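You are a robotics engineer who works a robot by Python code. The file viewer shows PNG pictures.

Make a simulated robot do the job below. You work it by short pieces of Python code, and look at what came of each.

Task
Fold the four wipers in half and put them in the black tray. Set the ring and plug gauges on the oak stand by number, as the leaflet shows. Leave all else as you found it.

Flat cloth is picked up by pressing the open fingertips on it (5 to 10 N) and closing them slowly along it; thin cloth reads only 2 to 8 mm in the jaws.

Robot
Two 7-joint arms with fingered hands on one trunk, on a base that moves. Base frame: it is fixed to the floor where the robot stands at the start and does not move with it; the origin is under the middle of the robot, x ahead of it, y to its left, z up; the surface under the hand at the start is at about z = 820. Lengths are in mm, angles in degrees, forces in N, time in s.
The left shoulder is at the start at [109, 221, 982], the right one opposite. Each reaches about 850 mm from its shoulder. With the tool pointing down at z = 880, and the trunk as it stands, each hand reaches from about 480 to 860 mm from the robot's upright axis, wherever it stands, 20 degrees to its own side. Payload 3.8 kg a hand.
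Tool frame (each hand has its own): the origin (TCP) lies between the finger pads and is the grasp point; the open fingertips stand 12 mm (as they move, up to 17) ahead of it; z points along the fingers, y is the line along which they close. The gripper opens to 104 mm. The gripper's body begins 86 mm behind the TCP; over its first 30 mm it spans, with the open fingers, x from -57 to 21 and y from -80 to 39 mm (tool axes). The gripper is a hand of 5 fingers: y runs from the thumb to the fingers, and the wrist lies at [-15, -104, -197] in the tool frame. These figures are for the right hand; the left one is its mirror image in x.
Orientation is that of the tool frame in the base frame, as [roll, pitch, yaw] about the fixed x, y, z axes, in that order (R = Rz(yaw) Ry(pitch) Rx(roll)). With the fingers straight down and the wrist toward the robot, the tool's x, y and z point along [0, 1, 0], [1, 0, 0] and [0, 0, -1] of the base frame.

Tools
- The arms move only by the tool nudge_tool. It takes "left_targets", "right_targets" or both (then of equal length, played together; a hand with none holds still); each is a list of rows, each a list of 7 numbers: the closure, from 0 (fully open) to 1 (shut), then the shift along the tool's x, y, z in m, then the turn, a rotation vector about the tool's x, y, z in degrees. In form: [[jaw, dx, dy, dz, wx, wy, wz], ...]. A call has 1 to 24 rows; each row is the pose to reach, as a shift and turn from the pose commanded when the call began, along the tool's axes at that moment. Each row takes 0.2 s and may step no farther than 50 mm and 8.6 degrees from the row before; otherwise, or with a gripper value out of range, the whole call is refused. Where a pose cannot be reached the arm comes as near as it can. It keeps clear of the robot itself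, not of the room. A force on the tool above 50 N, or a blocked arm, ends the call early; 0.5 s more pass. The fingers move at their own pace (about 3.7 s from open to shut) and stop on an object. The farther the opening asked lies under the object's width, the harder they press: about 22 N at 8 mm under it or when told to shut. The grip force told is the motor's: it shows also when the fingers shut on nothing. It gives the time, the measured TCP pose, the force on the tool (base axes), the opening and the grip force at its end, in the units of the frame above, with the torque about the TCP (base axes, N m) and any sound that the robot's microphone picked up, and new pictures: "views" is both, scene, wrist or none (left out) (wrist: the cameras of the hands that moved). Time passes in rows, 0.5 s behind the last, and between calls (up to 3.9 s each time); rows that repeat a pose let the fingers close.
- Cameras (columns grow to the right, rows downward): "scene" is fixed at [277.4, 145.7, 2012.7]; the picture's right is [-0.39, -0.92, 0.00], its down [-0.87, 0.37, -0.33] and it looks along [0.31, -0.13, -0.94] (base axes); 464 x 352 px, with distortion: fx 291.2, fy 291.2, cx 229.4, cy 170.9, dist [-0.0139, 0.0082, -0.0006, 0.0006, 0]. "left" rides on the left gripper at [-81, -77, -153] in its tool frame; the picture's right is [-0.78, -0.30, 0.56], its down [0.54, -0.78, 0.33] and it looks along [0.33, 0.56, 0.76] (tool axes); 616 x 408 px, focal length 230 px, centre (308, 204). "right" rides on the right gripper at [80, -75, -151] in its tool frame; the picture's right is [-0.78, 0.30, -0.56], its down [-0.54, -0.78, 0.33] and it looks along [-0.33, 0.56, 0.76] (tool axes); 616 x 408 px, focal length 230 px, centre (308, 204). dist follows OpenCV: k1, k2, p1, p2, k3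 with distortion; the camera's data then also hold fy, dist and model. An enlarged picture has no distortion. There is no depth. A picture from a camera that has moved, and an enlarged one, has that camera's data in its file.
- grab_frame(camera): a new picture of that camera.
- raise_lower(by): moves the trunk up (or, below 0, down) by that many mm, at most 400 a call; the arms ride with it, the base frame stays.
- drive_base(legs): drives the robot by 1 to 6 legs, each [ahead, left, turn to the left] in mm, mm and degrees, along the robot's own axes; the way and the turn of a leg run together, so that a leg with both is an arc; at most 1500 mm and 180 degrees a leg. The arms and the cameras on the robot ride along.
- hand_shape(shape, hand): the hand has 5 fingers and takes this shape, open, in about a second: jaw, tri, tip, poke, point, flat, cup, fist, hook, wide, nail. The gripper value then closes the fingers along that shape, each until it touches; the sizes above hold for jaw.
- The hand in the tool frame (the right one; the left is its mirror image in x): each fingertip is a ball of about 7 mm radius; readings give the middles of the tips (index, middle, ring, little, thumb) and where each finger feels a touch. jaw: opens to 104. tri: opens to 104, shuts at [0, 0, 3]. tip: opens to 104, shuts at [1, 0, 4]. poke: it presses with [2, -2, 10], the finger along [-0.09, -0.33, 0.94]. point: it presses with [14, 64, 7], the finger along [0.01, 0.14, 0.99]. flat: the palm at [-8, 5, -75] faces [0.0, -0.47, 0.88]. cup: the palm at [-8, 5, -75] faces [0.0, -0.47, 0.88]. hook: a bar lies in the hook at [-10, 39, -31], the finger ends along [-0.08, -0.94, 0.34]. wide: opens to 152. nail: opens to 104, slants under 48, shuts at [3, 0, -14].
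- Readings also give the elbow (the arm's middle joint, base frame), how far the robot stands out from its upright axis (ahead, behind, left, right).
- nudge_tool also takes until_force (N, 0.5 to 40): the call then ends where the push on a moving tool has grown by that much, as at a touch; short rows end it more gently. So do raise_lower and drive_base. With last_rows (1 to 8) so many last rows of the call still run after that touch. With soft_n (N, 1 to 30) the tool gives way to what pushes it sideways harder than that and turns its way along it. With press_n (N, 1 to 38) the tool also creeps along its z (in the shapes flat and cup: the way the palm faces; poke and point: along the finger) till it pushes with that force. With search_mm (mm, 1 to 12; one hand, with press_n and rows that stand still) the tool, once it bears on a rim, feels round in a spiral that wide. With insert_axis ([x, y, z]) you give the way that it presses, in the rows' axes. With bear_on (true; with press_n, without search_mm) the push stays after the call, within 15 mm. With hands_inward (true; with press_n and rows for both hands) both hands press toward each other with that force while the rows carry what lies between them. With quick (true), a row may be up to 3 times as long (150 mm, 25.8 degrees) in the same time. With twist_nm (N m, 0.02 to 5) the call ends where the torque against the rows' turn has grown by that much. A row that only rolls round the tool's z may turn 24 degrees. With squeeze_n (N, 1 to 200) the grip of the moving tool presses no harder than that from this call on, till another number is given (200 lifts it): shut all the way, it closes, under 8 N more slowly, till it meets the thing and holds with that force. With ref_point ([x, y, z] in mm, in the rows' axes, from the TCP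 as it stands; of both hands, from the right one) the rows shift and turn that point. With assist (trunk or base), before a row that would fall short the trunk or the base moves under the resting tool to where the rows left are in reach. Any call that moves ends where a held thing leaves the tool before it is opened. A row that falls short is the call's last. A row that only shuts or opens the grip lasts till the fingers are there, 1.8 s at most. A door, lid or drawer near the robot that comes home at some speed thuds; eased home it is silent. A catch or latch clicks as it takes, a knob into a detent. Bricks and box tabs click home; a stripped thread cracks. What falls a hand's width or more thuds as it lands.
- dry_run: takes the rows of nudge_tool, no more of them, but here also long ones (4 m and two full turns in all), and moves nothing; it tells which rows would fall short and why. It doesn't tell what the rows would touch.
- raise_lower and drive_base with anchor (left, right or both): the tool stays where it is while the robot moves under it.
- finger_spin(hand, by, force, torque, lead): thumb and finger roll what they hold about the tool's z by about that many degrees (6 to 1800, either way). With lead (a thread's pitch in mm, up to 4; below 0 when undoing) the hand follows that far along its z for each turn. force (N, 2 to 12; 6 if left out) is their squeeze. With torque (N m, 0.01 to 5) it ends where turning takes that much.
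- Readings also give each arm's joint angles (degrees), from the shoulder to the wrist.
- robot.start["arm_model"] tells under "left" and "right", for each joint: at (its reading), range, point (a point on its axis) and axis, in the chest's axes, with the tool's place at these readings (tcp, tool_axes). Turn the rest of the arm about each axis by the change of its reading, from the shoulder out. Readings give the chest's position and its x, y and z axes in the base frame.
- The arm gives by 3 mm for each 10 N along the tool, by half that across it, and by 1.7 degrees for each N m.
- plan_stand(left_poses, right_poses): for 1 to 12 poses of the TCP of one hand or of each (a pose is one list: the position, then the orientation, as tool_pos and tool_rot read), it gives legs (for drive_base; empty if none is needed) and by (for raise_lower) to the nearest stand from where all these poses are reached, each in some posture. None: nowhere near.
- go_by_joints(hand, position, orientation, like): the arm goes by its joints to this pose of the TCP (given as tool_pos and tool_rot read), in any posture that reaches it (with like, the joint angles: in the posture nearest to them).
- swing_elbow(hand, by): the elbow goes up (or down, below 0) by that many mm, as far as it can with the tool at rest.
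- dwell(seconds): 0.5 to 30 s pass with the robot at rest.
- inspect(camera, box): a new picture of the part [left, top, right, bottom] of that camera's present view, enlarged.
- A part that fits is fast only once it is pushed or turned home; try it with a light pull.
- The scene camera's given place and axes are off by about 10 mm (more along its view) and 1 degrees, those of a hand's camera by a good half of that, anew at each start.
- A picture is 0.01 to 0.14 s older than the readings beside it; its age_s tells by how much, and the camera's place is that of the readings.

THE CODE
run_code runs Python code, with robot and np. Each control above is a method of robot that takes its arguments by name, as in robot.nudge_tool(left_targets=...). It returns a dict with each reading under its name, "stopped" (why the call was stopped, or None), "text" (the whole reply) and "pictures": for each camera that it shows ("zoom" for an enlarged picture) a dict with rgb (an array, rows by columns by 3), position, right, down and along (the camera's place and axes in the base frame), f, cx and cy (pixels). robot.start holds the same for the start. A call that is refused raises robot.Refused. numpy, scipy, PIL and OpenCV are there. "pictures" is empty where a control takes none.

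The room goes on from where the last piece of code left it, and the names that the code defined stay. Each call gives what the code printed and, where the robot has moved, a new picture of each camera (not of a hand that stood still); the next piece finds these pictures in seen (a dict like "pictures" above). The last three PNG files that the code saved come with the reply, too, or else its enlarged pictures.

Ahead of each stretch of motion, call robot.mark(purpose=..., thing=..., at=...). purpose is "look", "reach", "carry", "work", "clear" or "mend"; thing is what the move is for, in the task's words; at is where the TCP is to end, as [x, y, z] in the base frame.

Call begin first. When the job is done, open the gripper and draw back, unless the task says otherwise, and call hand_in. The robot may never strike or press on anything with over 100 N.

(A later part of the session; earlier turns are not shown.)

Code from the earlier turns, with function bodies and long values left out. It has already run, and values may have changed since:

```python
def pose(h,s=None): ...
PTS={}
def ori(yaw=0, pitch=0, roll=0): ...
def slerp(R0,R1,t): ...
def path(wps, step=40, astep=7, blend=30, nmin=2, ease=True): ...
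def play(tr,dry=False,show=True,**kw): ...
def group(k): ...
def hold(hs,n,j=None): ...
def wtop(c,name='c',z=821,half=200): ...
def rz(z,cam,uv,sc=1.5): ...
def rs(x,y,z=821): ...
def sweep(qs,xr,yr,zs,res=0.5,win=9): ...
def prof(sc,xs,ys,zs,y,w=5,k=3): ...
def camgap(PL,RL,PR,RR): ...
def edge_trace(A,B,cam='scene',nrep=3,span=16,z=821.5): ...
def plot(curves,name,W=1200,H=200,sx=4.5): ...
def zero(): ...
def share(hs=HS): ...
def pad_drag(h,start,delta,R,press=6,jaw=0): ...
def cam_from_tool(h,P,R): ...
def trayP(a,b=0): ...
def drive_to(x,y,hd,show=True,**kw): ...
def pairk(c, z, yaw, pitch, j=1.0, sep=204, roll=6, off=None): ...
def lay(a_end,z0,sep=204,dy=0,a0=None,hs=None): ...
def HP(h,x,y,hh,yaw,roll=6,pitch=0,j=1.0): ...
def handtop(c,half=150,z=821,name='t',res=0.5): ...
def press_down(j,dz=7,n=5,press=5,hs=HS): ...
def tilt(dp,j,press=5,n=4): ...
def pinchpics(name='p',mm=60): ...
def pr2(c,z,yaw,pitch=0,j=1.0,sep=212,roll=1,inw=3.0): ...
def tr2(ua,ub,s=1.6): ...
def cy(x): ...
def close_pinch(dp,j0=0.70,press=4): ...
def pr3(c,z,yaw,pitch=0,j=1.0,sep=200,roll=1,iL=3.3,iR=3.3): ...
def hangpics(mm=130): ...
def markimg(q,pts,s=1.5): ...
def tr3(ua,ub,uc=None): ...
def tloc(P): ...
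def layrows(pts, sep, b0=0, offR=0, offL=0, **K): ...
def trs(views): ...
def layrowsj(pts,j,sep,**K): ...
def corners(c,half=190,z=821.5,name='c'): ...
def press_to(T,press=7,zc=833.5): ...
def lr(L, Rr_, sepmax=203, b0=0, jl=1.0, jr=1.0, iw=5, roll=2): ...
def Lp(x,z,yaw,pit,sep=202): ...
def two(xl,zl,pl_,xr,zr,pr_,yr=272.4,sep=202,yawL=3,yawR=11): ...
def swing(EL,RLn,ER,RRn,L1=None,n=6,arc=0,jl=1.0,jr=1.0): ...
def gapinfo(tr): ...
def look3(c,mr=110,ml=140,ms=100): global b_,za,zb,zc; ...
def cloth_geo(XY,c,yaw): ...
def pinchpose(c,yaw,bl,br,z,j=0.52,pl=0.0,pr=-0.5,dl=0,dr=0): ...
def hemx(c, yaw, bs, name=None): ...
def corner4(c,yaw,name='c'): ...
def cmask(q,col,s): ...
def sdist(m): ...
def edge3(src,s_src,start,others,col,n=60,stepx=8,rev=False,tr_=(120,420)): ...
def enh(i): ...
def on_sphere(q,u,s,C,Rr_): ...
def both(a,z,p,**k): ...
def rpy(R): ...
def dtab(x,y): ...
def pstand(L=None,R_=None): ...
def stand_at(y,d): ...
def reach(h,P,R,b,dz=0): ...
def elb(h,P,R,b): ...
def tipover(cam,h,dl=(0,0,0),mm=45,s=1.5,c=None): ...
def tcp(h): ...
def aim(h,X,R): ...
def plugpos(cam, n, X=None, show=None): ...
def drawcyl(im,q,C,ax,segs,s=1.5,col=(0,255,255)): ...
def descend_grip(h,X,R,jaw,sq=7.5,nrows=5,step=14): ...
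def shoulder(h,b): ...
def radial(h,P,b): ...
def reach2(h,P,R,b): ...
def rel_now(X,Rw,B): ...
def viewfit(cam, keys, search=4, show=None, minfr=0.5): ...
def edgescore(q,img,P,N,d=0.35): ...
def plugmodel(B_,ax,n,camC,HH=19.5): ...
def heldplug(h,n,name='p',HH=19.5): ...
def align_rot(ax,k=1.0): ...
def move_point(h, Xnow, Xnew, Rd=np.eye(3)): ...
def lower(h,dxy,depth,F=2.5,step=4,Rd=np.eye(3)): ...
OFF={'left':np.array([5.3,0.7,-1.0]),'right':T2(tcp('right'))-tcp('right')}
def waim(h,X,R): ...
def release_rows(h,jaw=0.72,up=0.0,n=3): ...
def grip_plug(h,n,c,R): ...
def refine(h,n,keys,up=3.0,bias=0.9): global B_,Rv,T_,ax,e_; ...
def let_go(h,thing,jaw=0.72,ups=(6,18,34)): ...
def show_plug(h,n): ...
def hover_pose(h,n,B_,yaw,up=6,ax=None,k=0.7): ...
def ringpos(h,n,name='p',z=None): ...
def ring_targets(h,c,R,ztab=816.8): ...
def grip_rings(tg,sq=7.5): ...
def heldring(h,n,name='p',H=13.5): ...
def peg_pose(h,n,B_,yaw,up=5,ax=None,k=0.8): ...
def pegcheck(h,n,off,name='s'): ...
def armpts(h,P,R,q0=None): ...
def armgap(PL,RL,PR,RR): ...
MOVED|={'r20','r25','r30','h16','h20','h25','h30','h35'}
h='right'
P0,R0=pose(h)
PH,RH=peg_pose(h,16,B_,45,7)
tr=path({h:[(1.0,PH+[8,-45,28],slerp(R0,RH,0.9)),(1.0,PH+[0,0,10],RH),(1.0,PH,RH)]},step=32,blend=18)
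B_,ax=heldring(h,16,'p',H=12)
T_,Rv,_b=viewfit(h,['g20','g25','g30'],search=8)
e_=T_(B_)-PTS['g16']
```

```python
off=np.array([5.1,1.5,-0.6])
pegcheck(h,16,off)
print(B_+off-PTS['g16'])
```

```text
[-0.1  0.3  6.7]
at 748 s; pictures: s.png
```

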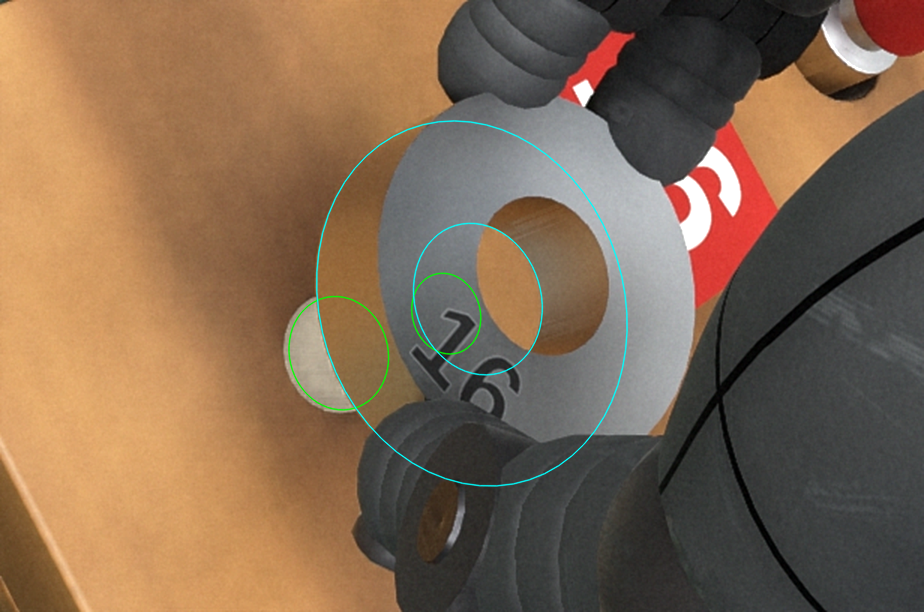

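```python
OFF[h]=off
e_=B_+off-PTS['g16']
robot.mark(purpose='carry',thing='ring gauge 16',at=[700,15,860])
r=lower(h,-e_[:2]+[-0.2,0.3],35,F=3.0,step=4.5)
print(tcp(h))
```

```text
t 750.8 stopped: stopped in row 9 (right hand): the force on the tool changed by as much as was asked; the commanded pose now lies on the row's line, as far along as the tool got base [215.9, -386.0, 21.0] chest z 996.8
  right [701.1, 15.2, 859.5] [180.0, -0.1, 134.8] F [0.5, 0.8, 0.0] w 29.7 g 11.0 q [122, -6, -92, 69, 72, -69, 56]
   right_touch [[7.1, 15.4, 4.1], [-9.5, 17.1, 3.0], None, None, [-0.1, -18.5, 2.6]]
   right joints allow a turn about the tool's z of [40.0, -80.0]
   stopped in row 9 (right hand) the force on the tool changed by as much as was asked; the commanded pose now lies on the row's line, as far along as the tool got
went [  0.9   0.2 -30.4] [[7.1, 15.4, 4.1], [-9.5, 17.1, 3.0], None, None, [-0.1, -18.5, 2.6]]
[705.2  20.5 856.7]
at 751 s; pictures: scene, right
```

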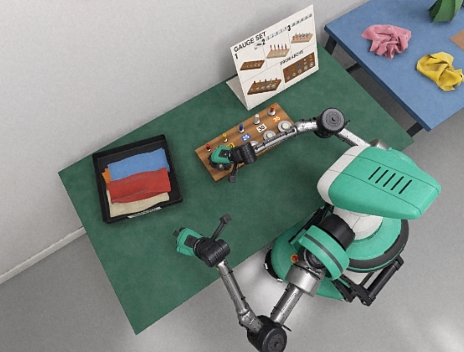

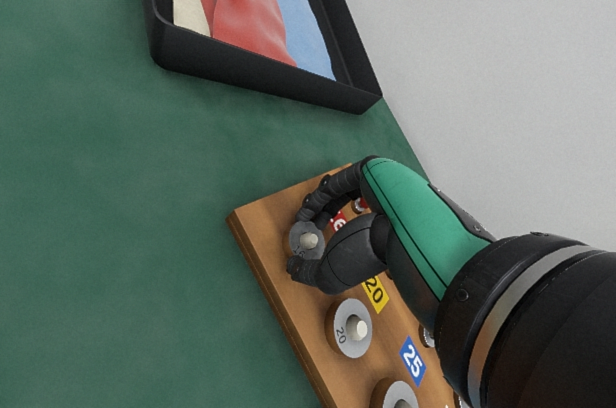

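```python
r=let_go(h,'ring gauge 16',jaw=0.53,ups=(6,20,42))
MOVED.add('r16')
print(pose(h))
```

```text
released None
(array([699.5,  15.6, 901.1]), array([[-0.7,  0.7, -0. ],
       [ 0.7,  0.7,  0. ],
       [ 0. ,  0. , -1. ]]))
at 753 s; pictures: scene, right
```

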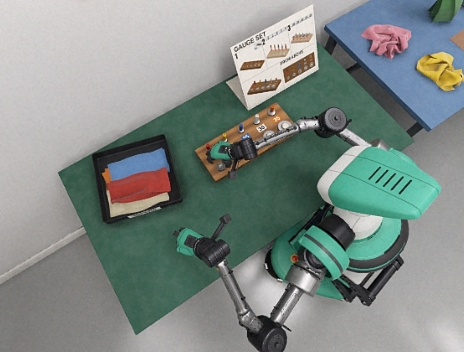

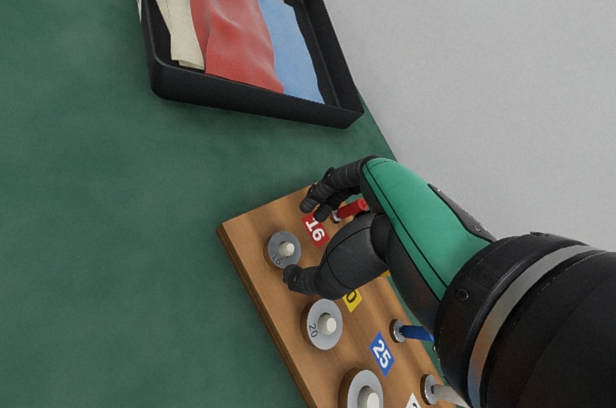

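```python
P0,R0=pose(h)
Re=ori(14,0,0); Pe=np.array([725,-430,995.])
PL,RL=pose('left')
tr=path({h:[(0.48,P0+[-6,-25,50],slerp(R0,Re,0.08)),(0.0,Pe,Re)],'left':[(0.3,PL,RL),(0.0,PL,RL)]},step=36,blend=25)
print({k:len(v) for k,v in tr.items()})
play(tr,dry=True)
```

```text
{'right': 16, 'left': 16}
['every row is in reach']
at 753 s; pictures: scene
```

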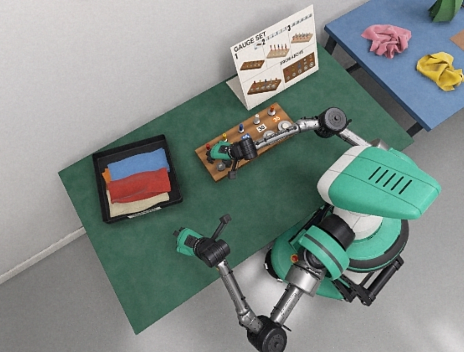

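```python
print([ (np.round(x[0],2) if np.isscalar(x[0]) else None) for x in tr['right']][:16])
robot.mark(purpose='clear',thing='ring gauge 16',at=Pe.tolist())
r=play(tr)
z1=robot.inspect(camera='scene',box=[185,90,305,190])
from PIL import Image
Image.fromarray(z1['pictures']['zoom']['rgb']).save('f1.png')
z2=robot.inspect(camera='scene',box=[80,125,200,235])
Image.fromarray(z2['pictures']['zoom']['rgb']).save('f2.png')
```

```text
[np.float64(0.52), np.float64(0.5), np.float64(0.46), np.float64(0.42), np.float64(0.39), np.float64(0.35), np.float64(0.31), np.float64(0.27), np.float64(0.23), np.float64(0.2), np.float64(0.16), np.float64(0.12), np.float64(0.08), np.float64(0.04), np.float64(0.01), np.float64(0.0)]
t 757.1 stopped: None base [215.9, -386.0, 21.0] chest z 997.3
  right [726.6, -429.4, 996.5] [-180.0, 0.2, 104.4] F [0.4, 1.2, 0.2] w 99.4 g 0.2 q [137, 70, -75, 129, 88, -100, 63]
  left [445.8, 217.7, 980.6] [-179.8, 0.2, 132.1] F [-0.7, 1.1, 0.1] w 100.7 g 0.0 q [114, 105, -58, 117, 86, -92, 31]
   left joints allow a turn about the tool's z of [100.0, -40.0]
   right joints allow a turn about the tool's z of [60.0, -170.0]
at 757 s; pictures: scene, right, left, f1.png, f2.png
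```

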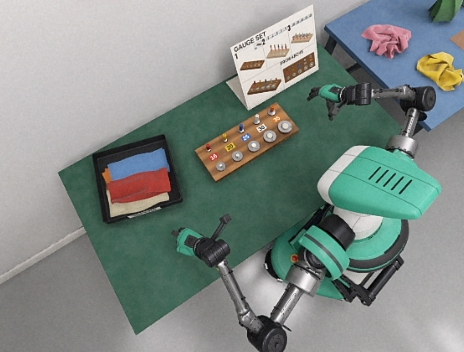

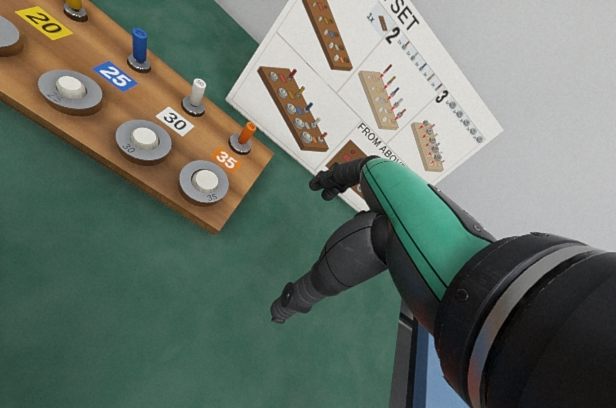

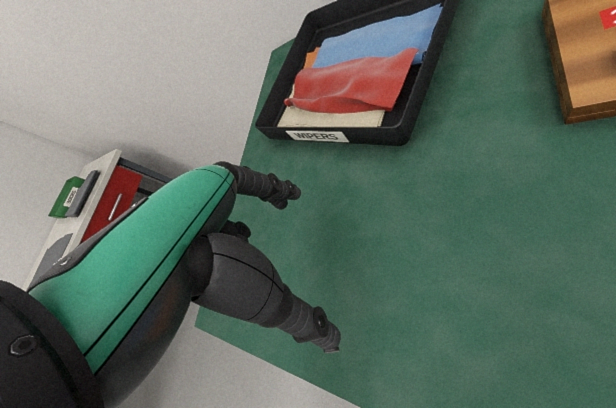

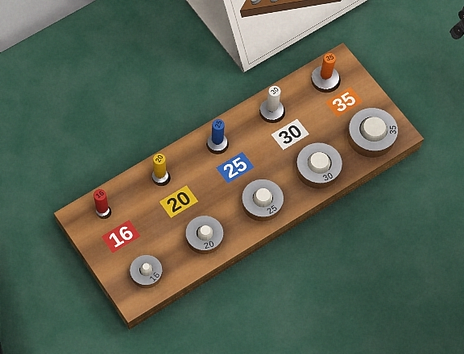

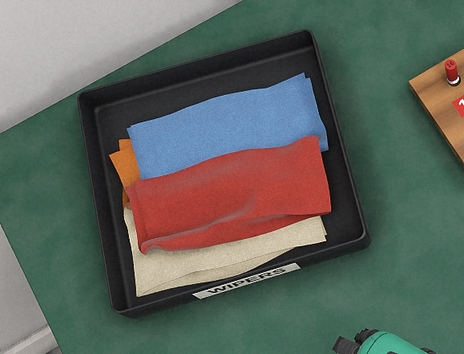

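```python
import cv2
a0=robot.start['pictures']['scene']['rgb']; a1=robot.grab_frame(camera='scene')['pictures']['scene']['rgb']
Image.fromarray(cv2.resize(np.hstack([a0,a1]),None,fx=1.7,fy=1.7,interpolation=cv2.INTER_CUBIC)).save('g1.png')
z=robot.inspect(camera='scene',box=[222,0,332,115])
Image.fromarray(cv2.resize(z['pictures']['zoom']['rgb'],None,fx=2,fy=2,interpolation=cv2.INTER_CUBIC)).save('g2.png')
z=robot.inspect(camera='right',box=[30,10,290,240])
Image.fromarray(z['pictures']['zoom']['rgb']).save('g3.png')
```

```text
at 757 s; pictures: g1.png, g2.png, g3.png
```

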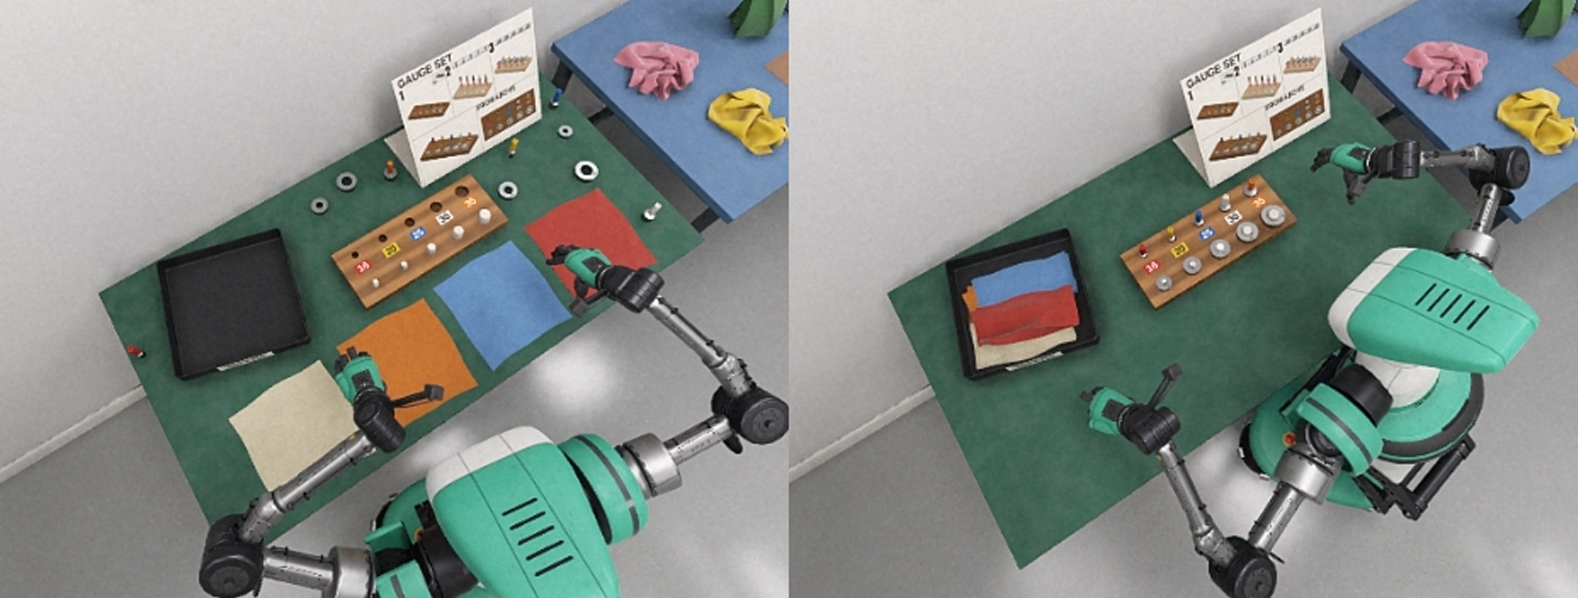

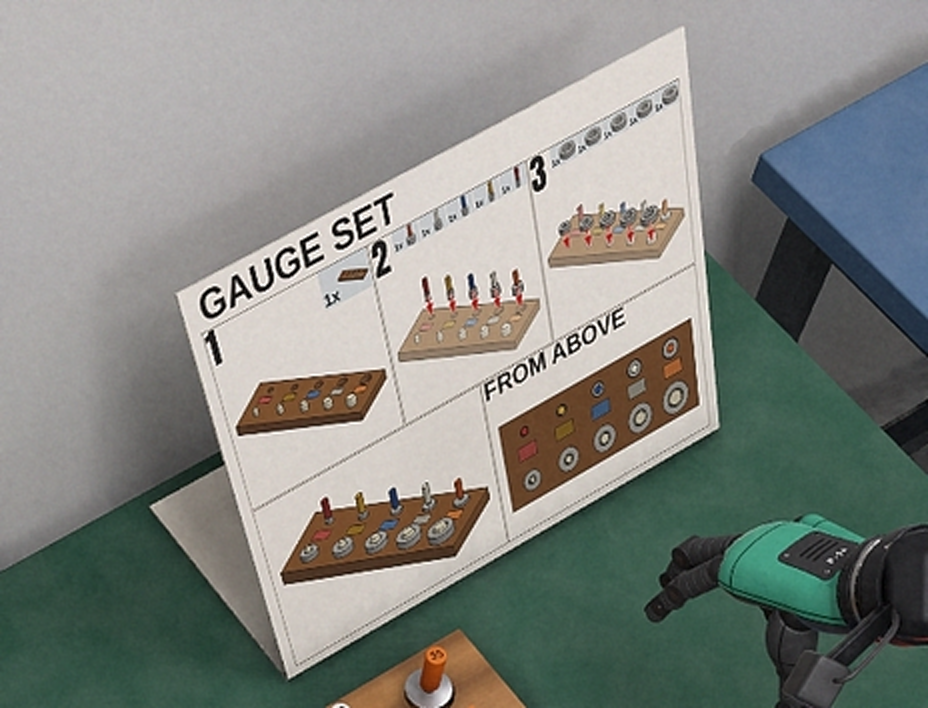

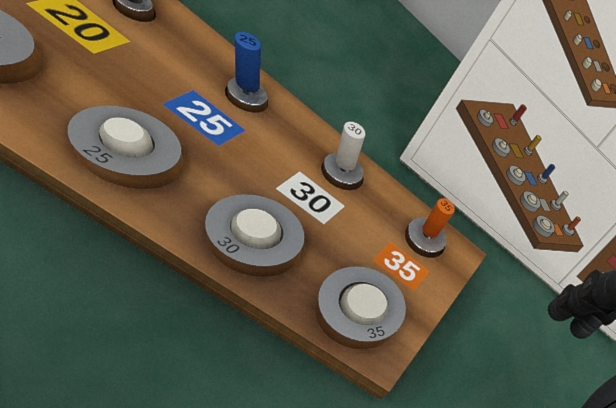

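Request:
hand_in()

```text
Handed in.
```

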